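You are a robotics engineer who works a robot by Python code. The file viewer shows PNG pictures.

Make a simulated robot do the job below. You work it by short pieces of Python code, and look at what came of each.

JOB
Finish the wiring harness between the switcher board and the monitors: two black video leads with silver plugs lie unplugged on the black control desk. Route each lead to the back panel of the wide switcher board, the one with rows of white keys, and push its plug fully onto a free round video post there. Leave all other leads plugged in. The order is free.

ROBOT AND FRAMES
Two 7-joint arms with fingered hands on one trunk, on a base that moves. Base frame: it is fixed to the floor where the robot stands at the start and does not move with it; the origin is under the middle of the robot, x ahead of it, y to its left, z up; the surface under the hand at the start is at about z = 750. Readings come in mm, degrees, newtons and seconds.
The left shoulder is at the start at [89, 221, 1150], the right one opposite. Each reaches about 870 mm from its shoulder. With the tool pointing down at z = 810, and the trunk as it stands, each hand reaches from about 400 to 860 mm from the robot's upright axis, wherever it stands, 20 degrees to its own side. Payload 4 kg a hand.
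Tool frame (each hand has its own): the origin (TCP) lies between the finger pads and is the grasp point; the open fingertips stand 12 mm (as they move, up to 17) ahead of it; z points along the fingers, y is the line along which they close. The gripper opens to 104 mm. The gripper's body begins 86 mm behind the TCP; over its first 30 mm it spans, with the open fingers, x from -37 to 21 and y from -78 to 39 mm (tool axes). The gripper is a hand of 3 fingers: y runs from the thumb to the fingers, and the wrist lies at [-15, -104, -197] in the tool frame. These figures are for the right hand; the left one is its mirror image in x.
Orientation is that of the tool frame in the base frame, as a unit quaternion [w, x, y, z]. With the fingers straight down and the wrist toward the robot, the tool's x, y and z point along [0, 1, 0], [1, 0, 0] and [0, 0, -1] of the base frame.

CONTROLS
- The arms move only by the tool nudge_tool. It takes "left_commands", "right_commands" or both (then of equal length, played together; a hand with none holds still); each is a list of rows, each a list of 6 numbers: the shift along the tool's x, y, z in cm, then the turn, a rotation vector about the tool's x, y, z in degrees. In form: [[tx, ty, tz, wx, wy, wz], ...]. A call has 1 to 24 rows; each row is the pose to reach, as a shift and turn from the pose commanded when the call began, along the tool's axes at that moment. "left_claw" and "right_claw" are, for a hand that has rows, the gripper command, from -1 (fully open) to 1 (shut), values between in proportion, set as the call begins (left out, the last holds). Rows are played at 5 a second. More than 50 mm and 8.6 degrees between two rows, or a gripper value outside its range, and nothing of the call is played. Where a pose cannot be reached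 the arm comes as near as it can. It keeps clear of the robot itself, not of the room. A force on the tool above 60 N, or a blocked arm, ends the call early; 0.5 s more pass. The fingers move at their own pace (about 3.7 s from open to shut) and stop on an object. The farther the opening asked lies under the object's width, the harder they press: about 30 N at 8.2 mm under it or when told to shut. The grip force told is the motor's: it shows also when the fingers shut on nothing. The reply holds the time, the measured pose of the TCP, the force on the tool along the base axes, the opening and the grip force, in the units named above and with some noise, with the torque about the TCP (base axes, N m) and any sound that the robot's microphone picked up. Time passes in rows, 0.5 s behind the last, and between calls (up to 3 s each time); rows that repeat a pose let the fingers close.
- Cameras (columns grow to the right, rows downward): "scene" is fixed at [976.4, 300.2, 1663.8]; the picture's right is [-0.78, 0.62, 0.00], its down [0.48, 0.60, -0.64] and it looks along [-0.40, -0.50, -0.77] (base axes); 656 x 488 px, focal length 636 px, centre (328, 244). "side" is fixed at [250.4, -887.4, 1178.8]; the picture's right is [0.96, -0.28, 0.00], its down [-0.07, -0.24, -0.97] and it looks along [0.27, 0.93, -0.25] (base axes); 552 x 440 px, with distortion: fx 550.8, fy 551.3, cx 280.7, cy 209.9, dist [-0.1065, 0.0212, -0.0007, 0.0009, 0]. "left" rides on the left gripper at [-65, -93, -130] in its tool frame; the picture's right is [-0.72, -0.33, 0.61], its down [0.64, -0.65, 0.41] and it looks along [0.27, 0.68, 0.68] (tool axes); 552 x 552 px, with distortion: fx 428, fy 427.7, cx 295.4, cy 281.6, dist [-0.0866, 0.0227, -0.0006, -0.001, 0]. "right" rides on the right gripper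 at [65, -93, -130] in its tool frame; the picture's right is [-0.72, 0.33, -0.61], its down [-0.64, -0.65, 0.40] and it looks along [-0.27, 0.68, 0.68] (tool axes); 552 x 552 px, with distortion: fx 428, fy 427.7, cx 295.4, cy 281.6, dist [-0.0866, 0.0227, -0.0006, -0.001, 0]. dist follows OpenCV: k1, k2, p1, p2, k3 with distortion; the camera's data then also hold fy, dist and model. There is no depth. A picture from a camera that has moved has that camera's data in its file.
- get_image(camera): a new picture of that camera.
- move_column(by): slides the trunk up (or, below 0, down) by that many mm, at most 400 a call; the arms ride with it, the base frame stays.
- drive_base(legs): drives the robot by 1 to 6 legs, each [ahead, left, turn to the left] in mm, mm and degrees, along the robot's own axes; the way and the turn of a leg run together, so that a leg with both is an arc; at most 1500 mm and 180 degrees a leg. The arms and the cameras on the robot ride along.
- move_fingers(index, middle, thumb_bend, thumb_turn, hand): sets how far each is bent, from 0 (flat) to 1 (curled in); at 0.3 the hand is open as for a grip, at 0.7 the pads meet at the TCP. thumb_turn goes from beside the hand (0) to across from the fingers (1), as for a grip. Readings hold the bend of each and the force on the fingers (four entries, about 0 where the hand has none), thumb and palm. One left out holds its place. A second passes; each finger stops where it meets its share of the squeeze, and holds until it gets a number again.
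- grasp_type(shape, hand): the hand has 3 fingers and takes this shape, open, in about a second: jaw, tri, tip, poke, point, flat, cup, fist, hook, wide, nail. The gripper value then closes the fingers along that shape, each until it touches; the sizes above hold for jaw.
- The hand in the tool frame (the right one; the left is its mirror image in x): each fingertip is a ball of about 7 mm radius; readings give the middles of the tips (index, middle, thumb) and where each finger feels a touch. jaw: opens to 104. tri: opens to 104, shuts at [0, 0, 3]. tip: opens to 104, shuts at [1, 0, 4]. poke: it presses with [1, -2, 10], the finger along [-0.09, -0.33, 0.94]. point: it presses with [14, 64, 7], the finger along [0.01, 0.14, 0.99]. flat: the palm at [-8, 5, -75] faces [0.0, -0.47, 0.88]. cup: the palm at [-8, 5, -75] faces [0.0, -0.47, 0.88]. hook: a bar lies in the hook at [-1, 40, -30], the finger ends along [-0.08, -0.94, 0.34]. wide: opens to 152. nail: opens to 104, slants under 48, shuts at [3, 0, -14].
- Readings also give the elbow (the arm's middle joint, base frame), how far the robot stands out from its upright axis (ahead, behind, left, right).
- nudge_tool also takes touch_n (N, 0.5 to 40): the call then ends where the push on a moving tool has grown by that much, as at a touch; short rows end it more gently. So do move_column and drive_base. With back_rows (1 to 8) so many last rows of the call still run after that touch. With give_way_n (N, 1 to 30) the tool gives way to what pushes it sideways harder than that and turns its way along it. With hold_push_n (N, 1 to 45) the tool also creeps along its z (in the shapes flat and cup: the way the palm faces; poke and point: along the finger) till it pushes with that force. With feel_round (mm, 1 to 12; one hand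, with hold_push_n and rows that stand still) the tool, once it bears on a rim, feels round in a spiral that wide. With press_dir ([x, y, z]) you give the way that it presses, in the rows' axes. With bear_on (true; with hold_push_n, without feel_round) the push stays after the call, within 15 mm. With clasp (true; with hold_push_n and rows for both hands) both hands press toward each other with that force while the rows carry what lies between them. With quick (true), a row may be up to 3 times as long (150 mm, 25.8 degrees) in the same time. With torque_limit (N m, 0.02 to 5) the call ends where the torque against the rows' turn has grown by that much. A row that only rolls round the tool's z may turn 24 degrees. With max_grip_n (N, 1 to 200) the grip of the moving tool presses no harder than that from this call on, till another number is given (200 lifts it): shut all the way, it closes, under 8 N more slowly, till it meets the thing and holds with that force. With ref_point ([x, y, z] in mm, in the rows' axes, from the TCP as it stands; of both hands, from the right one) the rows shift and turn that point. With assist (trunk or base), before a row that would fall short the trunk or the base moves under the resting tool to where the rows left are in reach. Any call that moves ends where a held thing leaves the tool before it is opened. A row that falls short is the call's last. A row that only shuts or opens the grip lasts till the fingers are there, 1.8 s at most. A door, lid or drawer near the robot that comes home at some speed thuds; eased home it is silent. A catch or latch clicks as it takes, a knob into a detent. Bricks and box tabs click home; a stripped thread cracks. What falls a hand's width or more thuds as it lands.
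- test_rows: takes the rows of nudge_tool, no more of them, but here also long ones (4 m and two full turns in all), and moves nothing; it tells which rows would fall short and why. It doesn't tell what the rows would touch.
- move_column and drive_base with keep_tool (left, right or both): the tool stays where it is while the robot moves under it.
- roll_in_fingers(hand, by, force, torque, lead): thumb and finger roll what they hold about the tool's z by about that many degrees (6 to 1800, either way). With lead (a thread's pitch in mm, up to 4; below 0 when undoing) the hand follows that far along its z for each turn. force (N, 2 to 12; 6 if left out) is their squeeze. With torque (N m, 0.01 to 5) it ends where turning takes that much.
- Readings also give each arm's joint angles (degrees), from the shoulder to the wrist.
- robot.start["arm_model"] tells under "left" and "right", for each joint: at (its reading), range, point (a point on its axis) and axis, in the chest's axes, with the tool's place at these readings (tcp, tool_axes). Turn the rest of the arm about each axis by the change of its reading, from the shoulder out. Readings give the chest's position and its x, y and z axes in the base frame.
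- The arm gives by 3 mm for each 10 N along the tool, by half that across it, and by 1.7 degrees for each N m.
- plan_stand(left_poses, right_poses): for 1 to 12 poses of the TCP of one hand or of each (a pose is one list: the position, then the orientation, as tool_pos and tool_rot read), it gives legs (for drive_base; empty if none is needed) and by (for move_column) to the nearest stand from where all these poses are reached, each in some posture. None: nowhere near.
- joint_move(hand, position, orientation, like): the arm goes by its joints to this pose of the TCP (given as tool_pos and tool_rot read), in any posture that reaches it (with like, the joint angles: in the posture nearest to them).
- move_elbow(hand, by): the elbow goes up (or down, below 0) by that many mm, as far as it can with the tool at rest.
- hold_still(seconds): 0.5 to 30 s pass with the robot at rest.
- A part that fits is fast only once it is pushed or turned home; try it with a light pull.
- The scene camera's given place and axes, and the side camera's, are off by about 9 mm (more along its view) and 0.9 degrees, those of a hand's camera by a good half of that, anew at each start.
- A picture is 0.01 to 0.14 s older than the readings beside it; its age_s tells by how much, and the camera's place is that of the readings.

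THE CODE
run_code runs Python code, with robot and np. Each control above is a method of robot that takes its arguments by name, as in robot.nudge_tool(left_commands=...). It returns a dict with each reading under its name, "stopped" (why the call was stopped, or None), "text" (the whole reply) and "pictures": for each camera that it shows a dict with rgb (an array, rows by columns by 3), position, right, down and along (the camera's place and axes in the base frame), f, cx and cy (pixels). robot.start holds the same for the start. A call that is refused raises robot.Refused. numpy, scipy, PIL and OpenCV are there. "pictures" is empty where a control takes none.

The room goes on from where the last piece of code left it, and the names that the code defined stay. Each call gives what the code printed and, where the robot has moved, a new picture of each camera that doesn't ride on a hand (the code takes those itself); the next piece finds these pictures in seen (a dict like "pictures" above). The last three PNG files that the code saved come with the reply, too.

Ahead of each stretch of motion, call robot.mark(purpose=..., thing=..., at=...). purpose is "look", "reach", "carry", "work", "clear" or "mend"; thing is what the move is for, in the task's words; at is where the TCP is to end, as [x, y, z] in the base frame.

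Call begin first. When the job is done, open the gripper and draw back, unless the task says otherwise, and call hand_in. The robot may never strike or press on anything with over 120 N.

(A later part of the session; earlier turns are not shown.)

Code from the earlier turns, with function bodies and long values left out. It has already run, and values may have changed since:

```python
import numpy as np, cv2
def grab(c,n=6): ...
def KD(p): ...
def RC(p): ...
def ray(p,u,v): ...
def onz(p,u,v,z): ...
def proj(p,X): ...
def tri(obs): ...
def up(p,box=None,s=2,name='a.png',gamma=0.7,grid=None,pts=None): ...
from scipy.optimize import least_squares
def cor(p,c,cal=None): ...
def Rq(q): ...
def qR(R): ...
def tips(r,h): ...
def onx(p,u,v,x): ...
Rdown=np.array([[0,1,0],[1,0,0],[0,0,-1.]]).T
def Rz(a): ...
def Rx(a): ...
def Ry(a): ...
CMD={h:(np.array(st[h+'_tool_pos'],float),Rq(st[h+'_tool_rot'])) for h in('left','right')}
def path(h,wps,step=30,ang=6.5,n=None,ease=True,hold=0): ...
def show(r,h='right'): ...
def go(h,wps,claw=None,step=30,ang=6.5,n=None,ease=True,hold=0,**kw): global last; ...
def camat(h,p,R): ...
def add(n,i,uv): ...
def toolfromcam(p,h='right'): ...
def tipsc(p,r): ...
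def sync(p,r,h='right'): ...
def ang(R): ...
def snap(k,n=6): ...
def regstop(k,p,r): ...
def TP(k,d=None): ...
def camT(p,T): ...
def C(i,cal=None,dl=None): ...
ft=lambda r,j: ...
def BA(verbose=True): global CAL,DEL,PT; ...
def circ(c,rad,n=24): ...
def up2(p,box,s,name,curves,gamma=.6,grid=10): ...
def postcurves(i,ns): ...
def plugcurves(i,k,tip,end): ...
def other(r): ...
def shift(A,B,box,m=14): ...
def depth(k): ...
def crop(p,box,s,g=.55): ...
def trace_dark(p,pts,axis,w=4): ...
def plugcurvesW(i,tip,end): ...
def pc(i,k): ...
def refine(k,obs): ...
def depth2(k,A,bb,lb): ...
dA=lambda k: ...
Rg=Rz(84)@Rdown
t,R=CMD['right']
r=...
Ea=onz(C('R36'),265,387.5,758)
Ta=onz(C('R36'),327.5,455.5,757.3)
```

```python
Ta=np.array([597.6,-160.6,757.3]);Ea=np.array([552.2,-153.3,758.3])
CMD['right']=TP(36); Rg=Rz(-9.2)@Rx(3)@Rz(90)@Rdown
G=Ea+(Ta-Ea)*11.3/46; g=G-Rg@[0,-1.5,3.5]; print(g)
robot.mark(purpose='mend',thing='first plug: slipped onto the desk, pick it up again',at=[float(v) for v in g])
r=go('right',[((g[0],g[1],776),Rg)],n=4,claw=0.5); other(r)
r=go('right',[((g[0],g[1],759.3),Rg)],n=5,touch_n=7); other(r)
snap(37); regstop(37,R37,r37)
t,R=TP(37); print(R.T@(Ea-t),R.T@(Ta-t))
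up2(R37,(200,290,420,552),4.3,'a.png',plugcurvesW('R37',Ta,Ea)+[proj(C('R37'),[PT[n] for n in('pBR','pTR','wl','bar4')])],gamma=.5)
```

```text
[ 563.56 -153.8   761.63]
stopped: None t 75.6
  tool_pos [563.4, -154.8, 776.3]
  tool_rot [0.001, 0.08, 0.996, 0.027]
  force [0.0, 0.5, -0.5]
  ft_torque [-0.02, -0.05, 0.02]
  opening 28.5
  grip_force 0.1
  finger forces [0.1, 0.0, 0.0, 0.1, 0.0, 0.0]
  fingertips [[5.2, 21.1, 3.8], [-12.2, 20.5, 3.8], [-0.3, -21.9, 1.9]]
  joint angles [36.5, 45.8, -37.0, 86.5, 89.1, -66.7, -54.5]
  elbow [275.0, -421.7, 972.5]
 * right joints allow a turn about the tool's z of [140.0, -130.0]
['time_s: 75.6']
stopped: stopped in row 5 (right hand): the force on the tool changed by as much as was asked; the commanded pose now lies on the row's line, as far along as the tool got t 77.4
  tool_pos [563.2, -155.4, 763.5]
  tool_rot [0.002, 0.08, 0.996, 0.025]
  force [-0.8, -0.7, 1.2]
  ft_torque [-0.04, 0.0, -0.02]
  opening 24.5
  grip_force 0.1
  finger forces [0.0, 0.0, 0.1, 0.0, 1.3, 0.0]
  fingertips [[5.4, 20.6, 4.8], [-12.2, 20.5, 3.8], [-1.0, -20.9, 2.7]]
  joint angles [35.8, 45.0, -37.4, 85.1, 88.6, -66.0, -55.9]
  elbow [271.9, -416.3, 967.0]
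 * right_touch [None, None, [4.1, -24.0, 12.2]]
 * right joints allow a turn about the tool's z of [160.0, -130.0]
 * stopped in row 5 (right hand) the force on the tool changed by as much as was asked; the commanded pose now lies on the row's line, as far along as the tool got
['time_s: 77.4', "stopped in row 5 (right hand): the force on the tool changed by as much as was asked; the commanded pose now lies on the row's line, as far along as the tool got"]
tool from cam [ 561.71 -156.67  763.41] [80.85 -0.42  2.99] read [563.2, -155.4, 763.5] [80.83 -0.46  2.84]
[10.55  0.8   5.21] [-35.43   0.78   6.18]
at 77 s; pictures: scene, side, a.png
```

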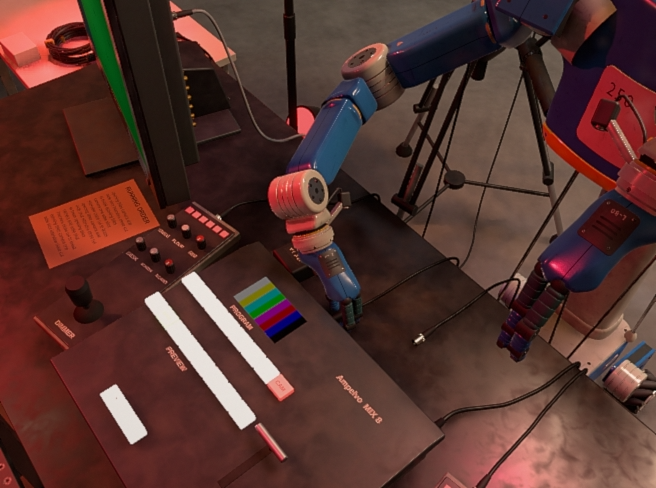

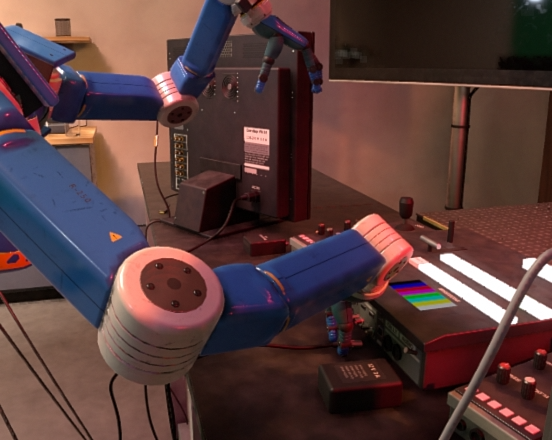

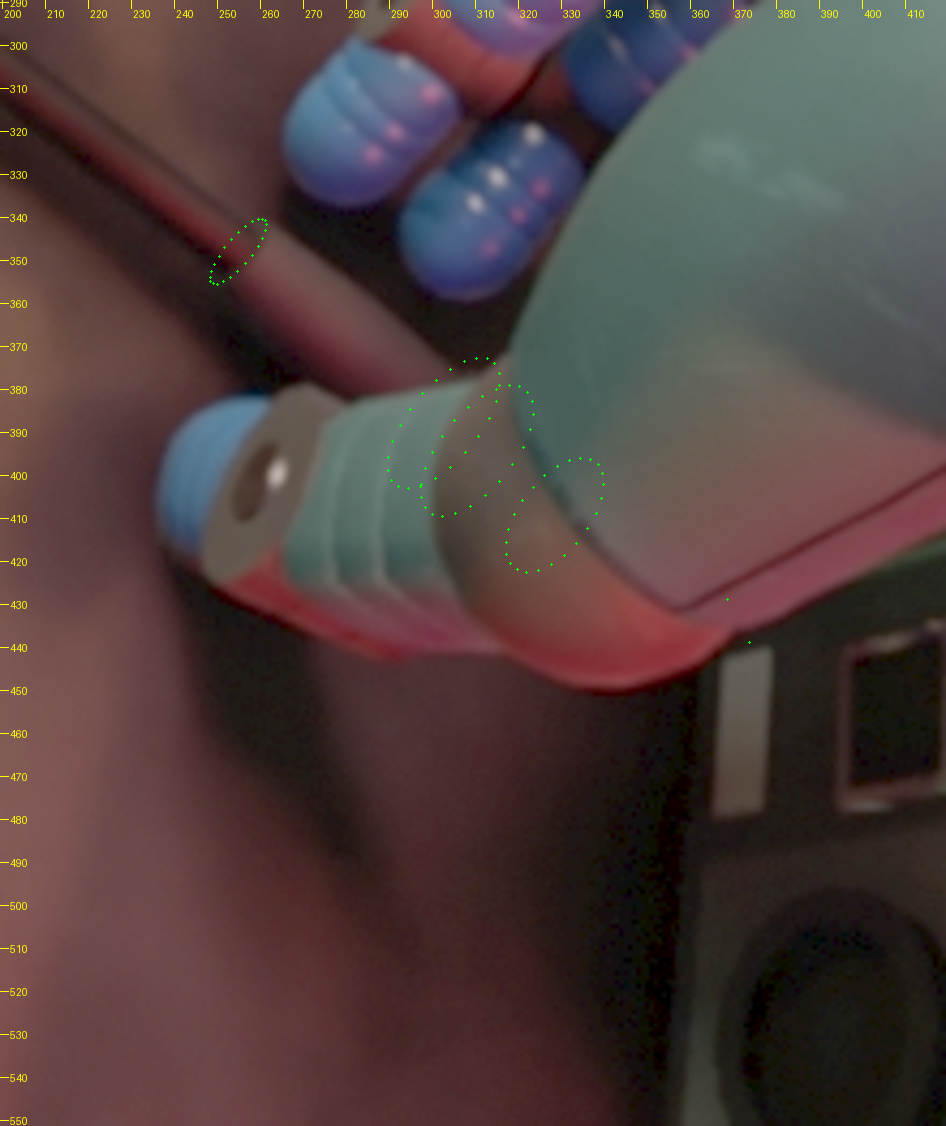

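```python
CMD['right']=TP(37); t,R=CMD['right']; Rg=Rz(-9.2)@Rz(90)@Rdown
r=go('right',[(t+[1.0,1.2,-5],Rg)],n=3); other(r)
r=go('right',[CMD['right']],n=1,claw=1,hold=1,max_grip_n=18); other(r)
snap(38); regstop(38,R38,r38)
t,R=TP(38); print(R.T@(Ea-t),R.T@(Ta-t))
up2(R38,(200,290,420,552),4.3,'a.png',plugcurvesW('R38',Ta,Ea)+[proj(C('R38'),[PT[n] for n in('pBR','pTR','wl','bar4')])],gamma=.5)
up2(D38,(315,320,385,360),15,'b.png',plugcurvesW('D38',Ta,Ea),gamma=.45)
```

```text
stopped: None t 78.3
  tool_pos [565.4, -152.4, 761.8]
  tool_rot [0.0, 0.08, 0.997, -0.001]
  force [-0.7, -0.7, 9.0]
  ft_torque [-0.11, 0.05, -0.03]
  opening 25.4
  grip_force 0.2
  finger forces [2.0, 0.1, 0.0, 0.1, 6.6, 0.1]
  fingertips [[5.4, 20.6, 4.8], [-12.2, 20.5, 3.8], [-0.1, -21.7, 3.5]]
  joint angles [37.5, 44.6, -39.2, 85.1, 86.0, -66.8, -53.3]
  elbow [276.8, -412.4, 972.4]
 * right_touch [[8.8, 21.1, 12.2], None, [4.4, -24.4, 12.3]]
 * right joints allow a turn about the tool's z of [160.0, -130.0]
['time_s: 78.3']
stopped: None t 80.1
  tool_pos [562.7, -154.5, 762.5]
  tool_rot [0.0, 0.08, 0.997, -0.002]
  force [-2.2, -3.1, 8.4]
  ft_torque [-0.24, 0.05, 0.0]
  opening 0.2
  grip_force 17.8
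  finger forces [12.7, 5.8, 0.0, 0.0, 26.4, 0.0]
  fingertips [[5.4, 4.3, 4.0], [-10.6, 6.3, 3.8], [-0.5, -13.6, 3.6]]
  joint angles [37.5, 44.6, -39.2, 85.1, 86.0, -67.0, -53.2]
  elbow [276.8, -412.4, 972.4]
 * left_mean force [0.03, -0.14, -0.08]
 * right_mean force [-0.88, -2.6, 9.4]
 * right_touch [[4.5, -1.0, 4.1], [-10.9, 1.6, 4.4], [-0.1, -13.0, 5.5]]
 * right joints allow a turn about the tool's z of [160.0, -130.0]
['time_s: 80.1']
tool from cam [ 563.82 -155.57  761.08] [80.82 -0.   -0.13] read [562.7, -154.5, 762.5] [80.82  0.02 -0.23]
[11.2  -0.04  3.49] [-34.78  -0.     4.51]
at 83 s; pictures: scene, side, a.png, b.png
```

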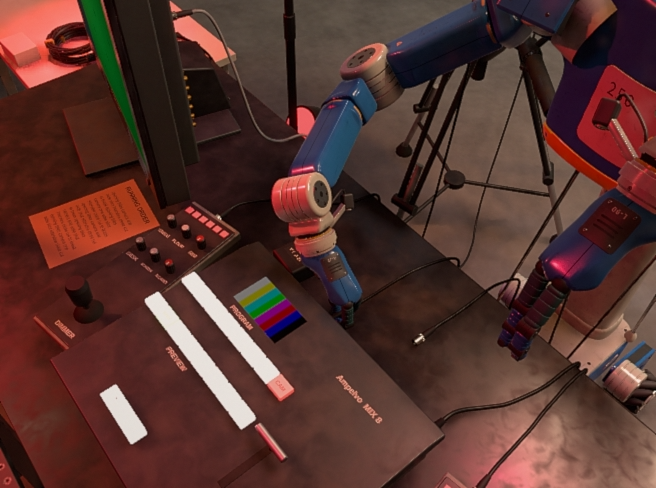

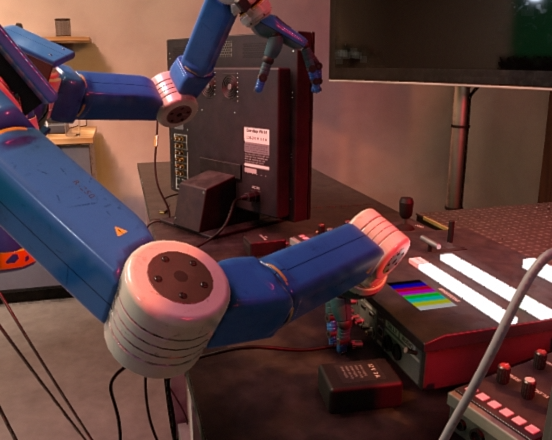

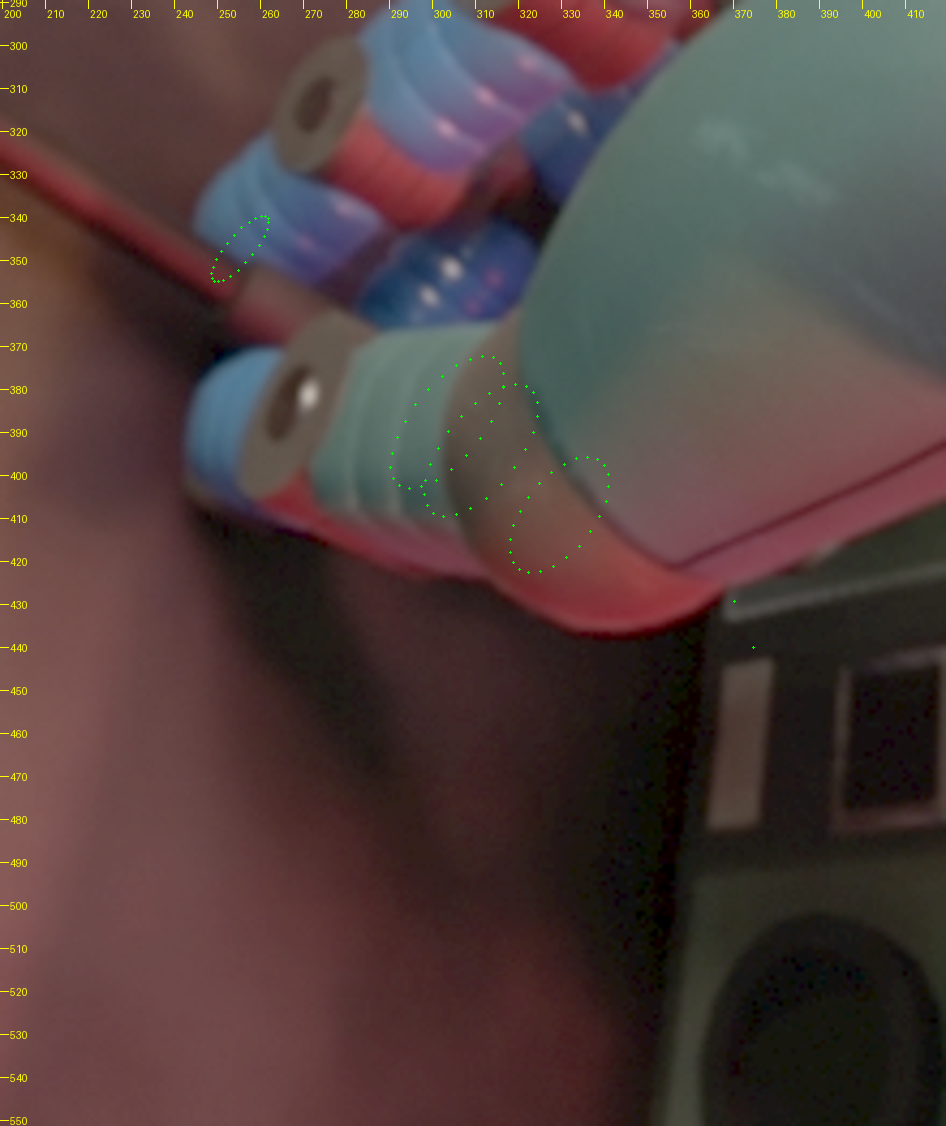

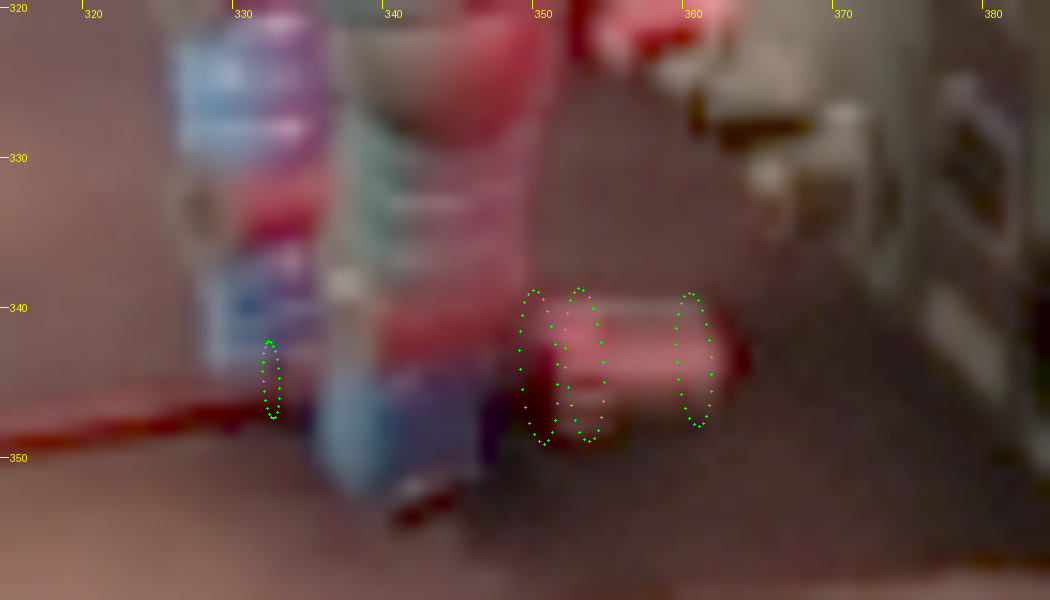

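```python
tipT=np.array([-36,-2.5,4.5]);endT=np.array([10,-4.6,3.8])
Ri=Ry(-0.8)@Rz(87.5)@Rdown
goal=np.array([584,PT['l6'][1],PT['l6'][2]+0.3])-Ri@tipT
robot.mark(purpose='carry',thing='first black video lead plug',at=[float(v) for v in goal])
t,R=CMD['right']
r=go('right',[(t+[0,0,10],R),(goal,Ri)],step=6); other(r)
snap(39,10); regstop(39,R39,r39)
up2(R39,(225,320,445,552),5,'a.png',pc('R39',39)+postcurves('R39',['l6'])+[proj(C('R39'),[PT[n] for n in('pBR','pTR','wl','bar4')])],gamma=.5)
up2(D39,(320,310,385,350),17,'b.png',pc('D39',39)+postcurves('D39',['l6']),gamma=.5)
up2(S39,(315,290,365,335),20,'c.png',pc('S39',39))
```

```text
stopped: None t 84.2
  tool_pos [549.4, -146.8, 772.8]
  tool_rot [0.006, 0.022, 1.0, 0.0]
  force [-0.8, 0.5, -0.2]
  ft_torque [0.02, -0.03, -0.02]
  opening 0.1
  grip_force 17.9
  finger forces [11.7, 7.1, 0.1, 0.0, 20.0, 0.1]
  fingertips [[10.6, 2.8, 3.8], [-10.1, 6.7, 4.7], [0.7, -15.0, 4.2]]
  joint angles [37.7, 45.4, -39.3, 88.1, 87.9, -69.9, -56.9]
  elbow [280.2, -418.1, 971.7]
 * right_touch [[9.6, -0.7, 3.5], [-9.9, 1.3, 4.2], [-0.2, -9.9, 2.6]]
 * right joints allow a turn about the tool's z of [160.0, -130.0]
['time_s: 84.2']
tool from cam [ 549.22 -147.22  772.52] [87.56 -0.63 -0.03] read [549.4, -146.8, 772.8] [87.48 -0.69 -0.02]
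at 84 s; pictures: scene, side, a.png, b.png, c.png
```

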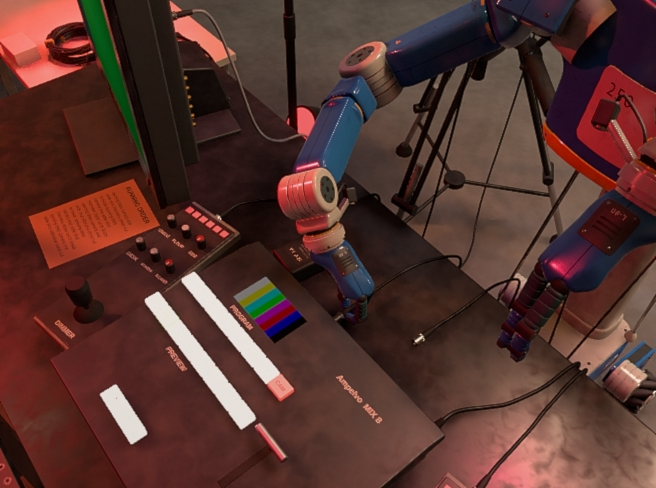

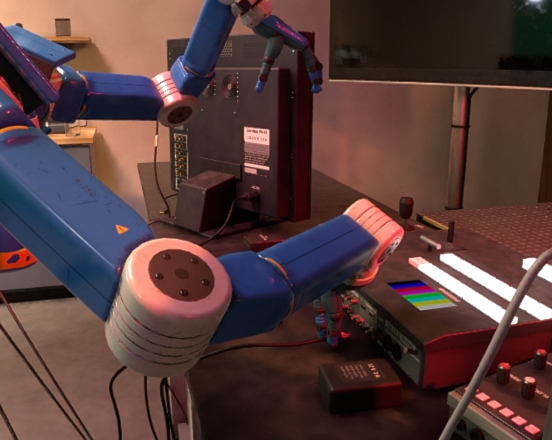

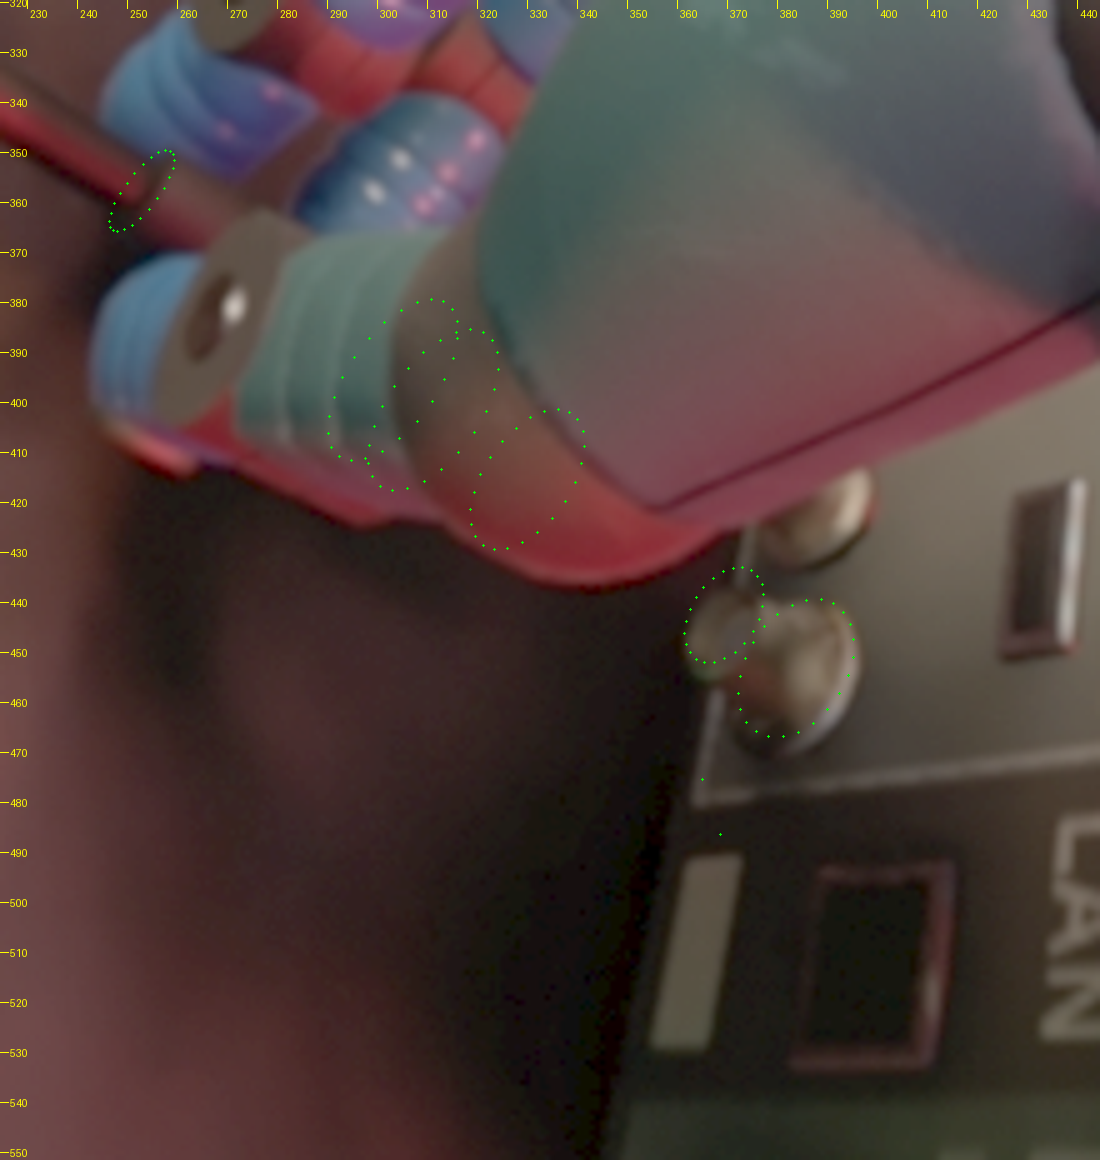

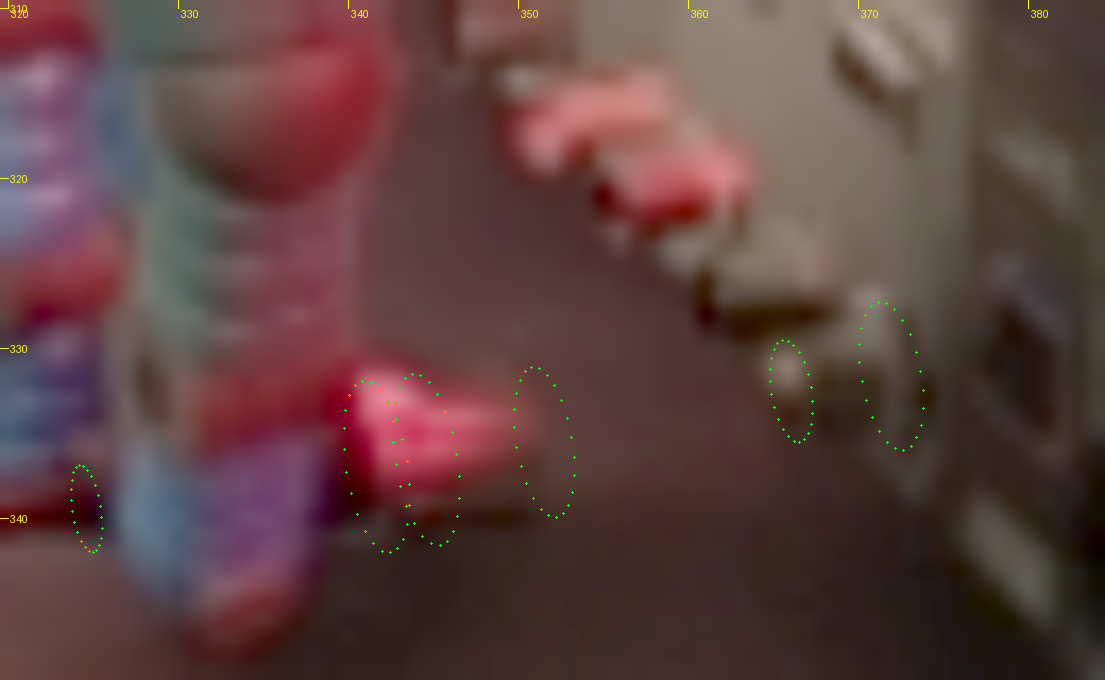

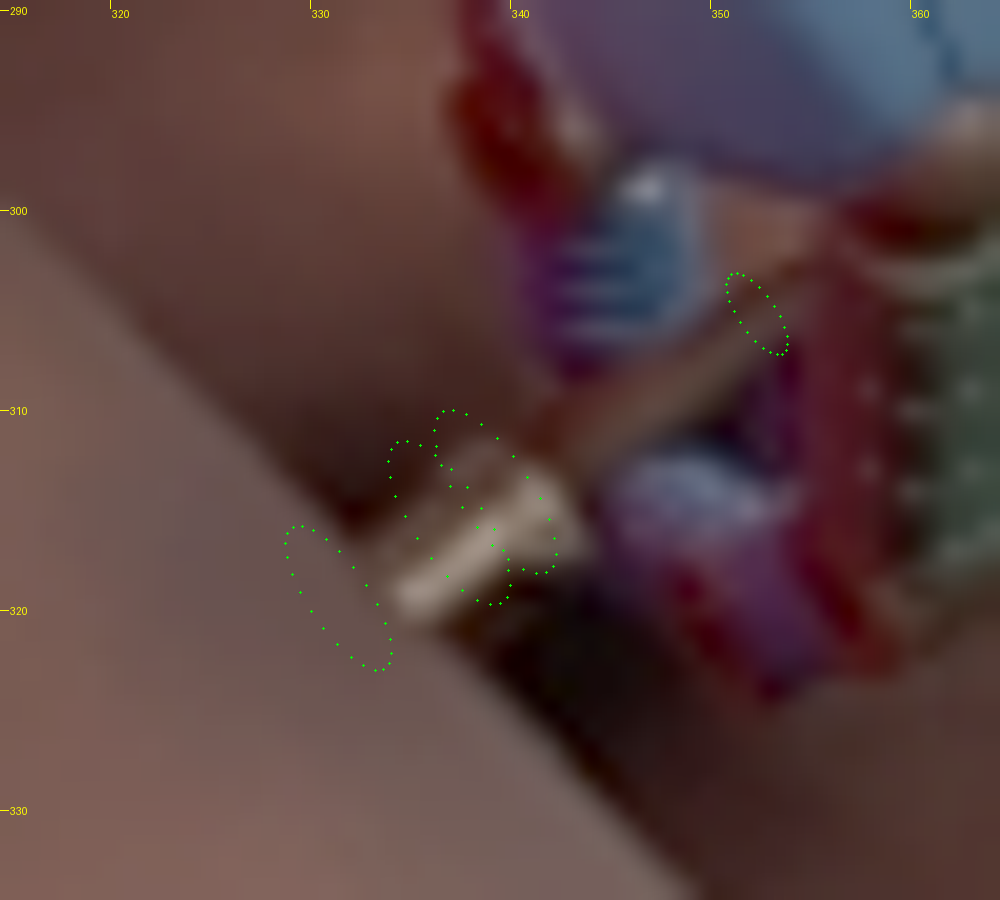

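```python
refine(39,{'pBR':(364,479.3),'wl':(367.3,490.7),'l6':(368.6,446)})
def fitplug(k,pts,lines,prior):
    t,R=TP(k)
    def mk(x):
        e=x[:3]; a=np.array([-1,x[3],x[4]]); a/=np.linalg.norm(a); return e+46*a,e
    def f(x):
        tp,e=mk(x); r=[]
        for i,s,uv,sg in pts: r+=list((proj(C(i),t+R@(tp+(e-tp)*s/46))[0]-uv)/sg)
        for i,uv,sg in lines:
            a,b=proj(C(i),[t+R@tp,t+R@e]); d=(b-a)/np.linalg.norm(b-a); q=np.array(uv)-a; r.append((d[0]*q[1]-d[1]*q[0])/sg)
        for xx,y,z,sg in prior:
            q=e+(tp-e)*(xx-e[0])/(tp[0]-e[0]); r+=[(q[1]-y)/sg,(q[2]-z)/sg]
        return np.array(r)
    s=least_squares(f,[10,-3,4,0,0]); tp,e=mk(s.x); a=R@(tp-e)
    print('res',s.fun,'\ntool',tp,e,'world',t+R@tp,'yaw %.1f pitch %.1f'%(np.degrees(a[1]/46),np.degrees(a[2]/46))); return tp,e
tipT,endT=fitplug(39,[('R39',46,(252.3,357.8),1),('S39',14.5,(339.3,315.7),.7),('D39',14.5,(342.8,335.9),.5),('D39',0,(350.5,335.6),.5)],[('S39',(335.2,319.2),.4),('S39',(348,309.3),.5)],[(9.6,-4.9,3.5,.7),(-9.9,-4.3,4.2,.7),(0,-4.7,3,.7)])
print(PT['l6'])
up2(D39,(320,310,385,350),17,'b.png',pc('D39',39)+postcurves('D39',['l6']),gamma=.5)
up2(S39,(315,290,365,335),20,'c.png',pc('S39',39))
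```

```text
del [-0.33  1.63  0.45  0.   -0.01  0.03] res [ 0.12 -0.21  0.27 -0.41 -0.24  0.16]
res [ 0.59  0.34 -0.1  -0.05 -1.16  0.87 -0.15 -0.55  0.87  0.61 -0.41 -0.5
  1.08  0.19  0.46  1.04] 
tool [-35.62  -1.38   5.89] [10.13 -5.23  3.12] world [ 584.58 -148.28  767.64] yaw 2.3 pitch -2.8
[ 610.49 -151.24  770.16]
at 84 s; pictures: b.png, c.png
```

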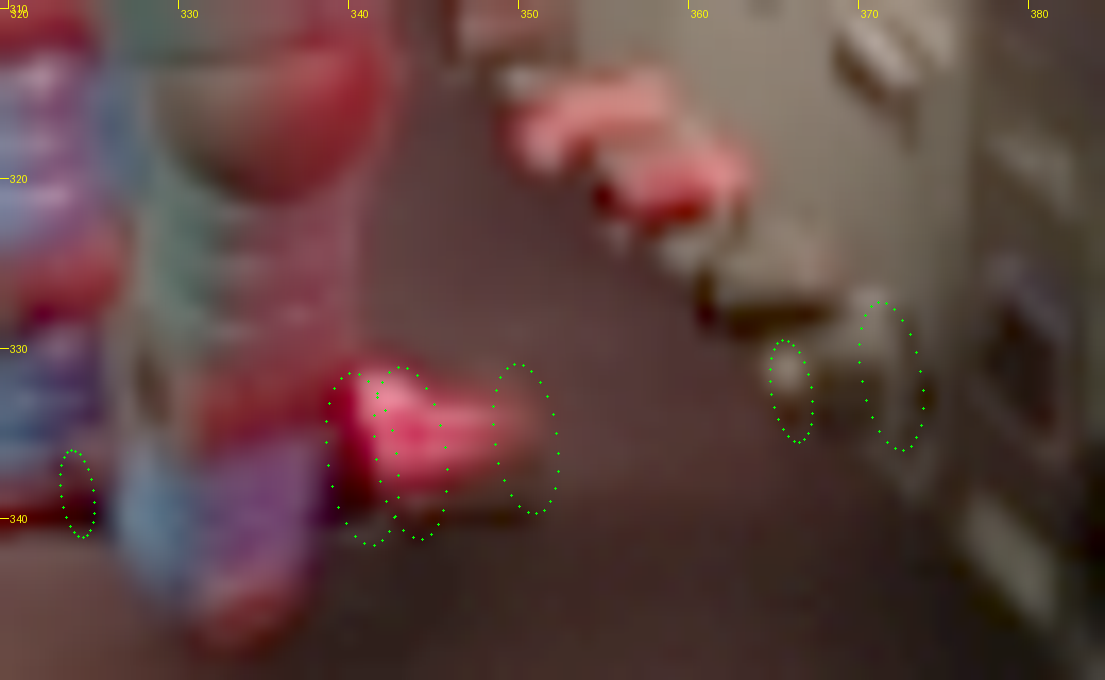

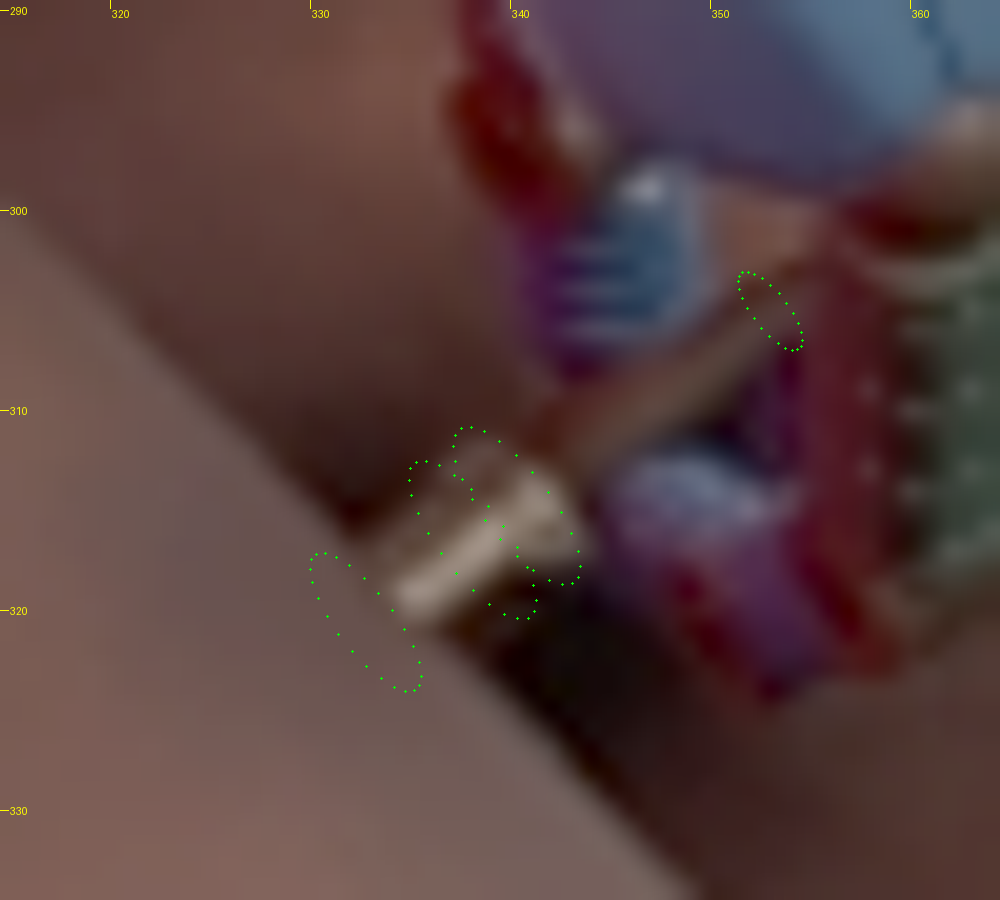

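```python
CMD['right']=TP(39); t,R=CMD['right']
Ri=Ry(-2.3)@Rz(-1.7)@R
L6=np.array([610.5,-151.1,770.3])
goal=L6+[-4.5,0,0]-Ri@tipT
robot.mark(purpose='work',thing='first plug onto a free video post',at=[586,-147,774])
r=go('right',[(goal,Ri)],n=4); other(r)
snap(40,10); regstop(40,R40,r40)
up2(R40,(225,320,445,552),5,'a.png',pc('R40',40)+postcurves('R40',['l6'])+[proj(C('R40'),[PT[n] for n in('pBR','pTR','wl','bar4')])],gamma=.5)
up2(D40,(330,315,385,350),20,'b.png',pc('D40',40)+postcurves('D40',['l6']),gamma=.45)
up(D40,(330,315,385,350),20,'c.png',gamma=.45,grid=5)
```

```text
stopped: None t 85.3
  tool_pos [569.9, -146.8, 775.2]
  tool_rot [0.028, 0.037, 0.999, 0.001]
  force [-1.8, -0.6, -0.5]
  ft_torque [0.0, 0.03, 0.0]
  opening 0.1
  grip_force 17.9
  finger forces [11.6, 7.3, 0.1, 0.0, 19.9, 0.0]
  fingertips [[10.6, 2.8, 3.8], [-10.1, 6.7, 4.7], [0.7, -15.0, 4.2]]
  joint angles [38.8, 44.4, -38.8, 85.7, 86.5, -68.1, -57.8]
  elbow [281.6, -411.6, 976.6]
 * right_touch [[9.2, -1.9, 2.8], [-11.0, 2.4, 4.1], [-0.5, -8.8, 2.8]]
 * right joints allow a turn about the tool's z of [170.0, -130.0]
['time_s: 85.3']
tool from cam [ 568.76 -147.49  775.34] [85.9  -3.22 -0.05] read [569.9, -146.8, 775.2] [85.76 -3.21 -0.  ]
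at 85 s; pictures: scene, side, a.png, b.png, c.png
```

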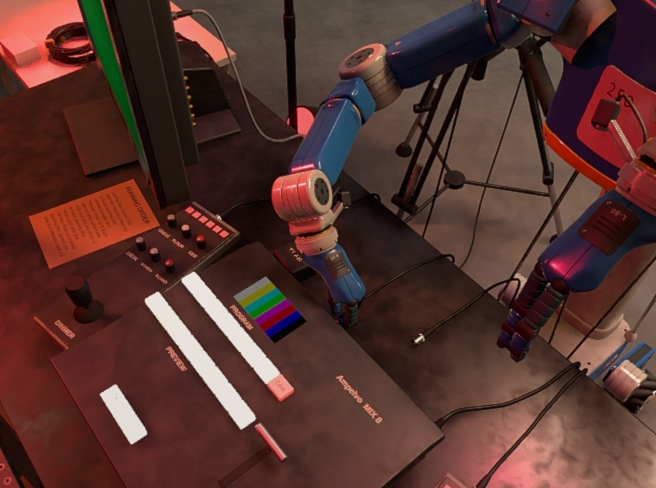

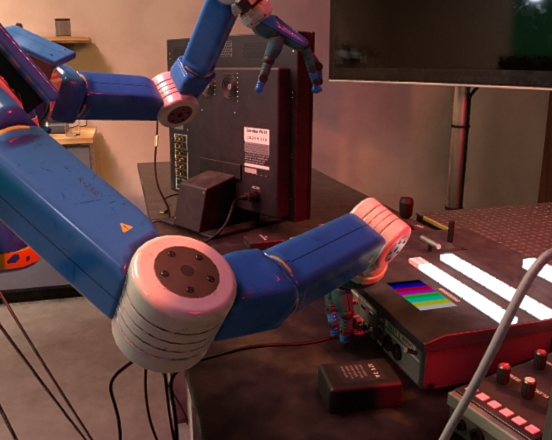

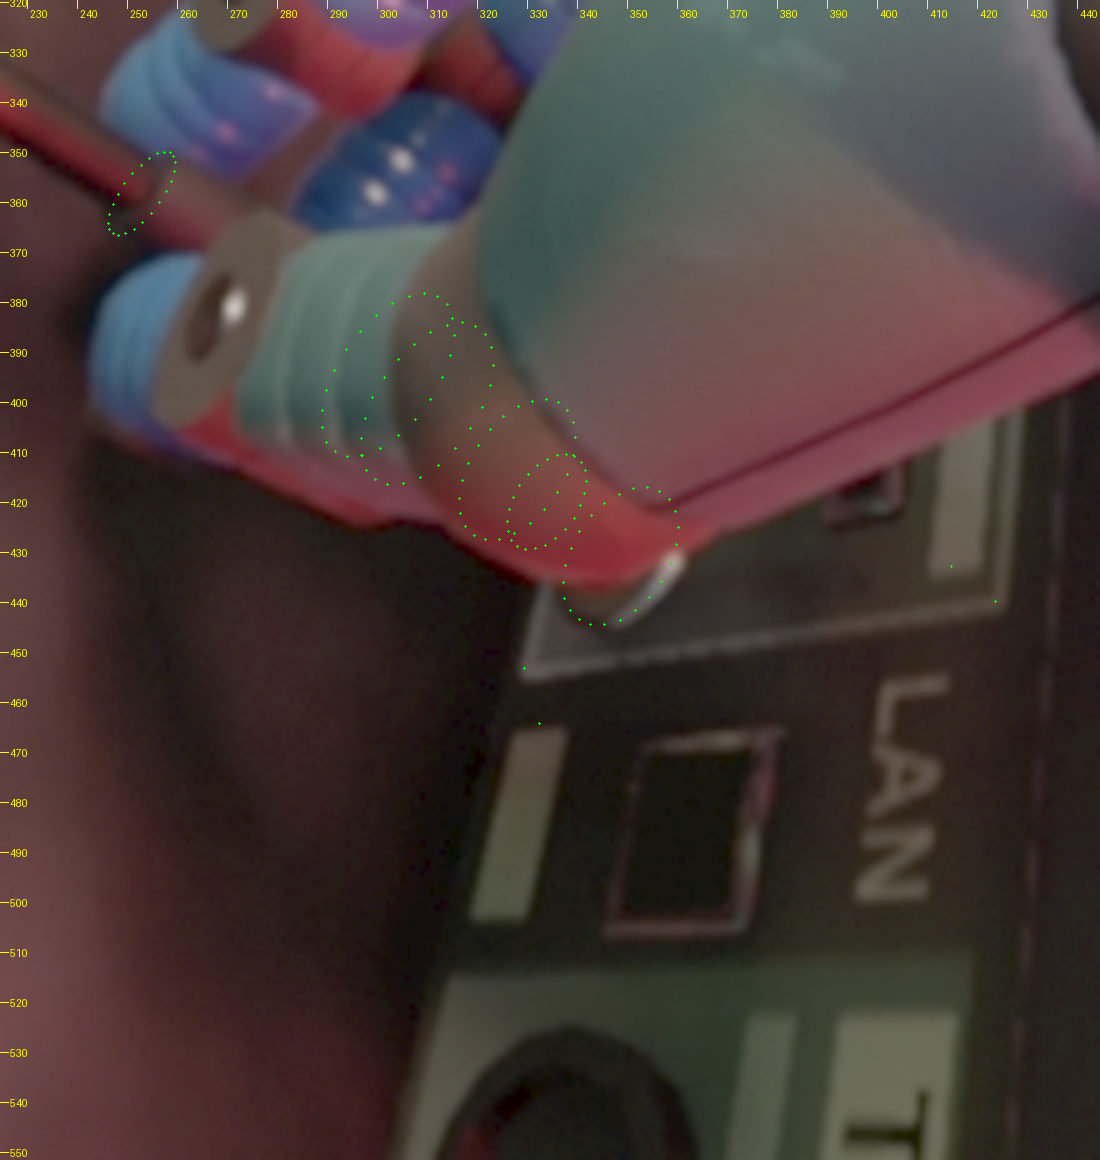

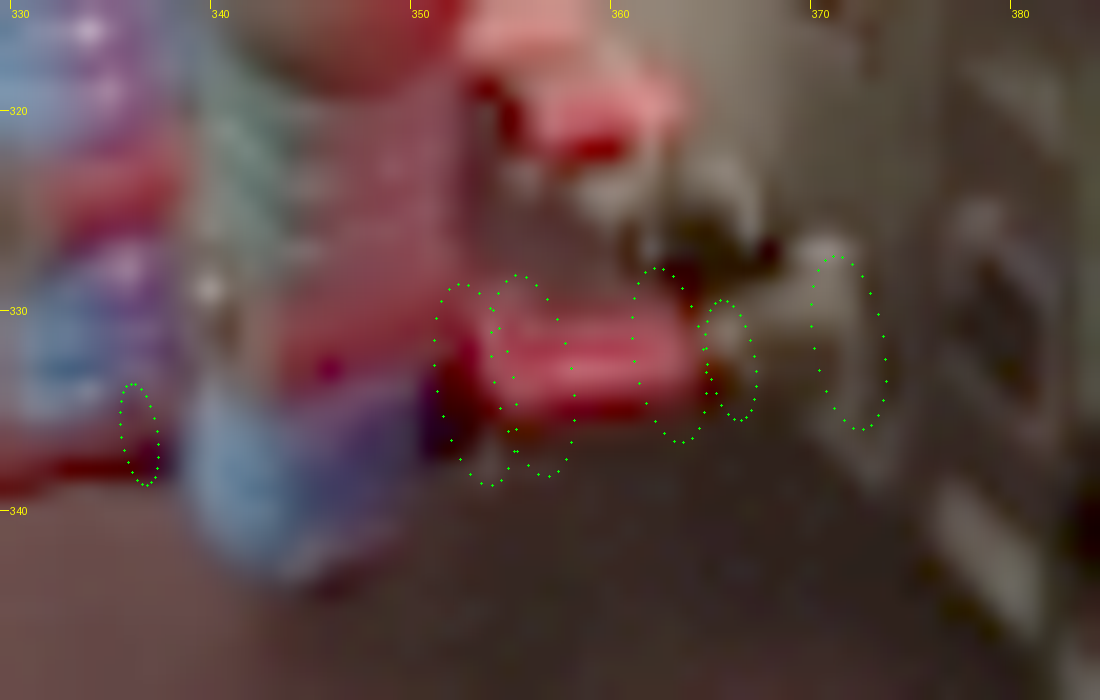

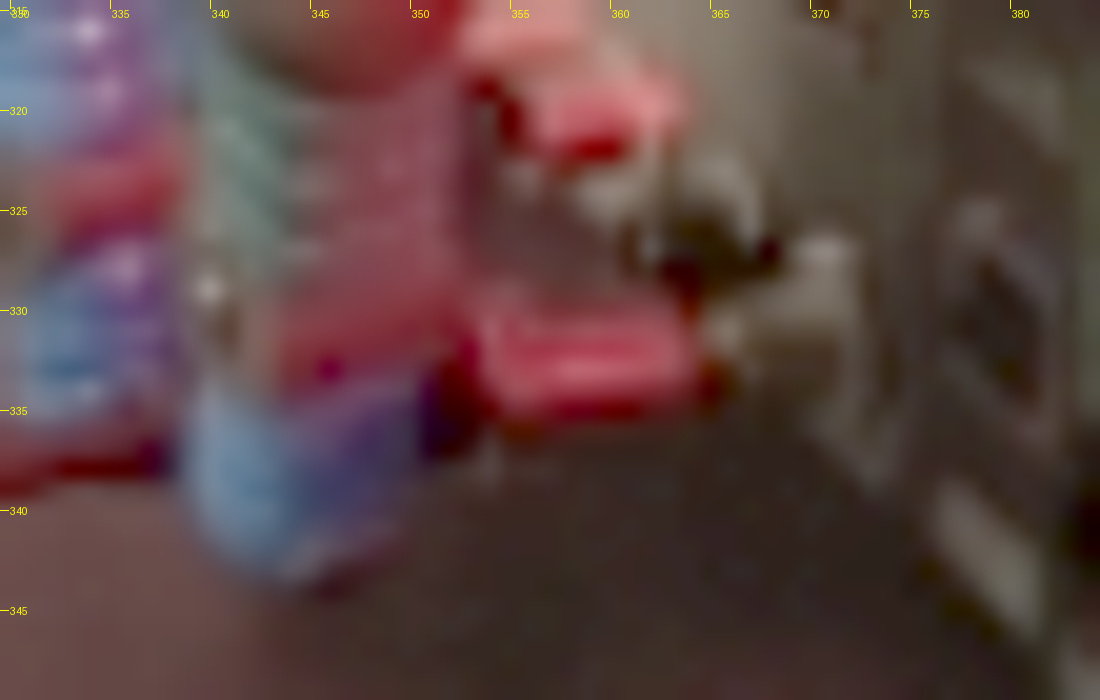

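```python
refine(40,{'pBR':(329.5,454.5),'wl':(332.3,465.3),'pTR':(424.5,440),'bar4':(415.3,434.7)})
t,R=TP(40); print(t,t+R@tipT)
CMD['right']=(t,R); T40=(t.copy(),R)
r=go('right',[(t+[3,-0.1,-0.2],R),(t+[16,-0.1,-0.2],R)],n=8,ease=False,touch_n=4); other(r)
snap(41); regstop(41,R41,r41)
up2(R41,(225,320,445,552),5,'a.png',pc('R41',41)+postcurves('R41',['l6'])+[proj(C('R41'),[PT[n] for n in('pBR','pTR','wl','bar4')])],gamma=.5)
up2(D41,(330,315,385,350),20,'b.png',pc('D41',41),gamma=.45)
```

```text
del [-0.03  0.51 -0.25  0.02 -0.    0.01] res [ 0.15 -0.32  0.34 -0.12 -0.33  1.   -0.11 -0.73]
[ 569.3  -146.64  775.02] [ 605.   -150.6   771.13]
stopped: stopped in row 7 (right hand): the force on the tool changed by as much as was asked; the commanded pose now lies on the row's line, as far along as the tool got t 87.3
  tool_pos [580.2, -148.2, 775.4]
  tool_rot [0.028, 0.037, 0.999, -0.001]
  force [-2.0, -0.7, -0.6]
  ft_torque [-0.03, -0.04, -0.01]
  opening 0.1
  grip_force 18.1
  finger forces [11.5, 6.8, 0.1, 0.0, 19.8, 0.1]
  fingertips [[10.6, 2.8, 3.8], [-10.1, 6.7, 4.7], [0.7, -15.0, 4.2]]
  joint angles [40.0, 43.4, -38.9, 83.2, 86.7, -68.5, -58.9]
  elbow [291.6, -405.5, 976.6]
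 * right_touch [[9.9, -1.2, 2.6], [-11.4, 1.6, 3.8], [-0.2, -10.1, 3.3]]
 * right joints allow a turn about the tool's z of [170.0, -130.0]
 * stopped in row 7 (right hand) the force on the tool changed by as much as was asked; the commanded pose now lies on the row's line, as far along as the tool got
['time_s: 87.3', "stopped in row 7 (right hand): the force on the tool changed by as much as was asked; the commanded pose now lies on the row's line, as far along as the tool got"]
tool from cam [ 577.99 -147.97  775.67] [85.85 -3.19 -0.01] read [580.2, -148.2, 775.4] [85.75 -3.2  -0.23]
at 87 s; pictures: scene, side, a.png, b.png
```

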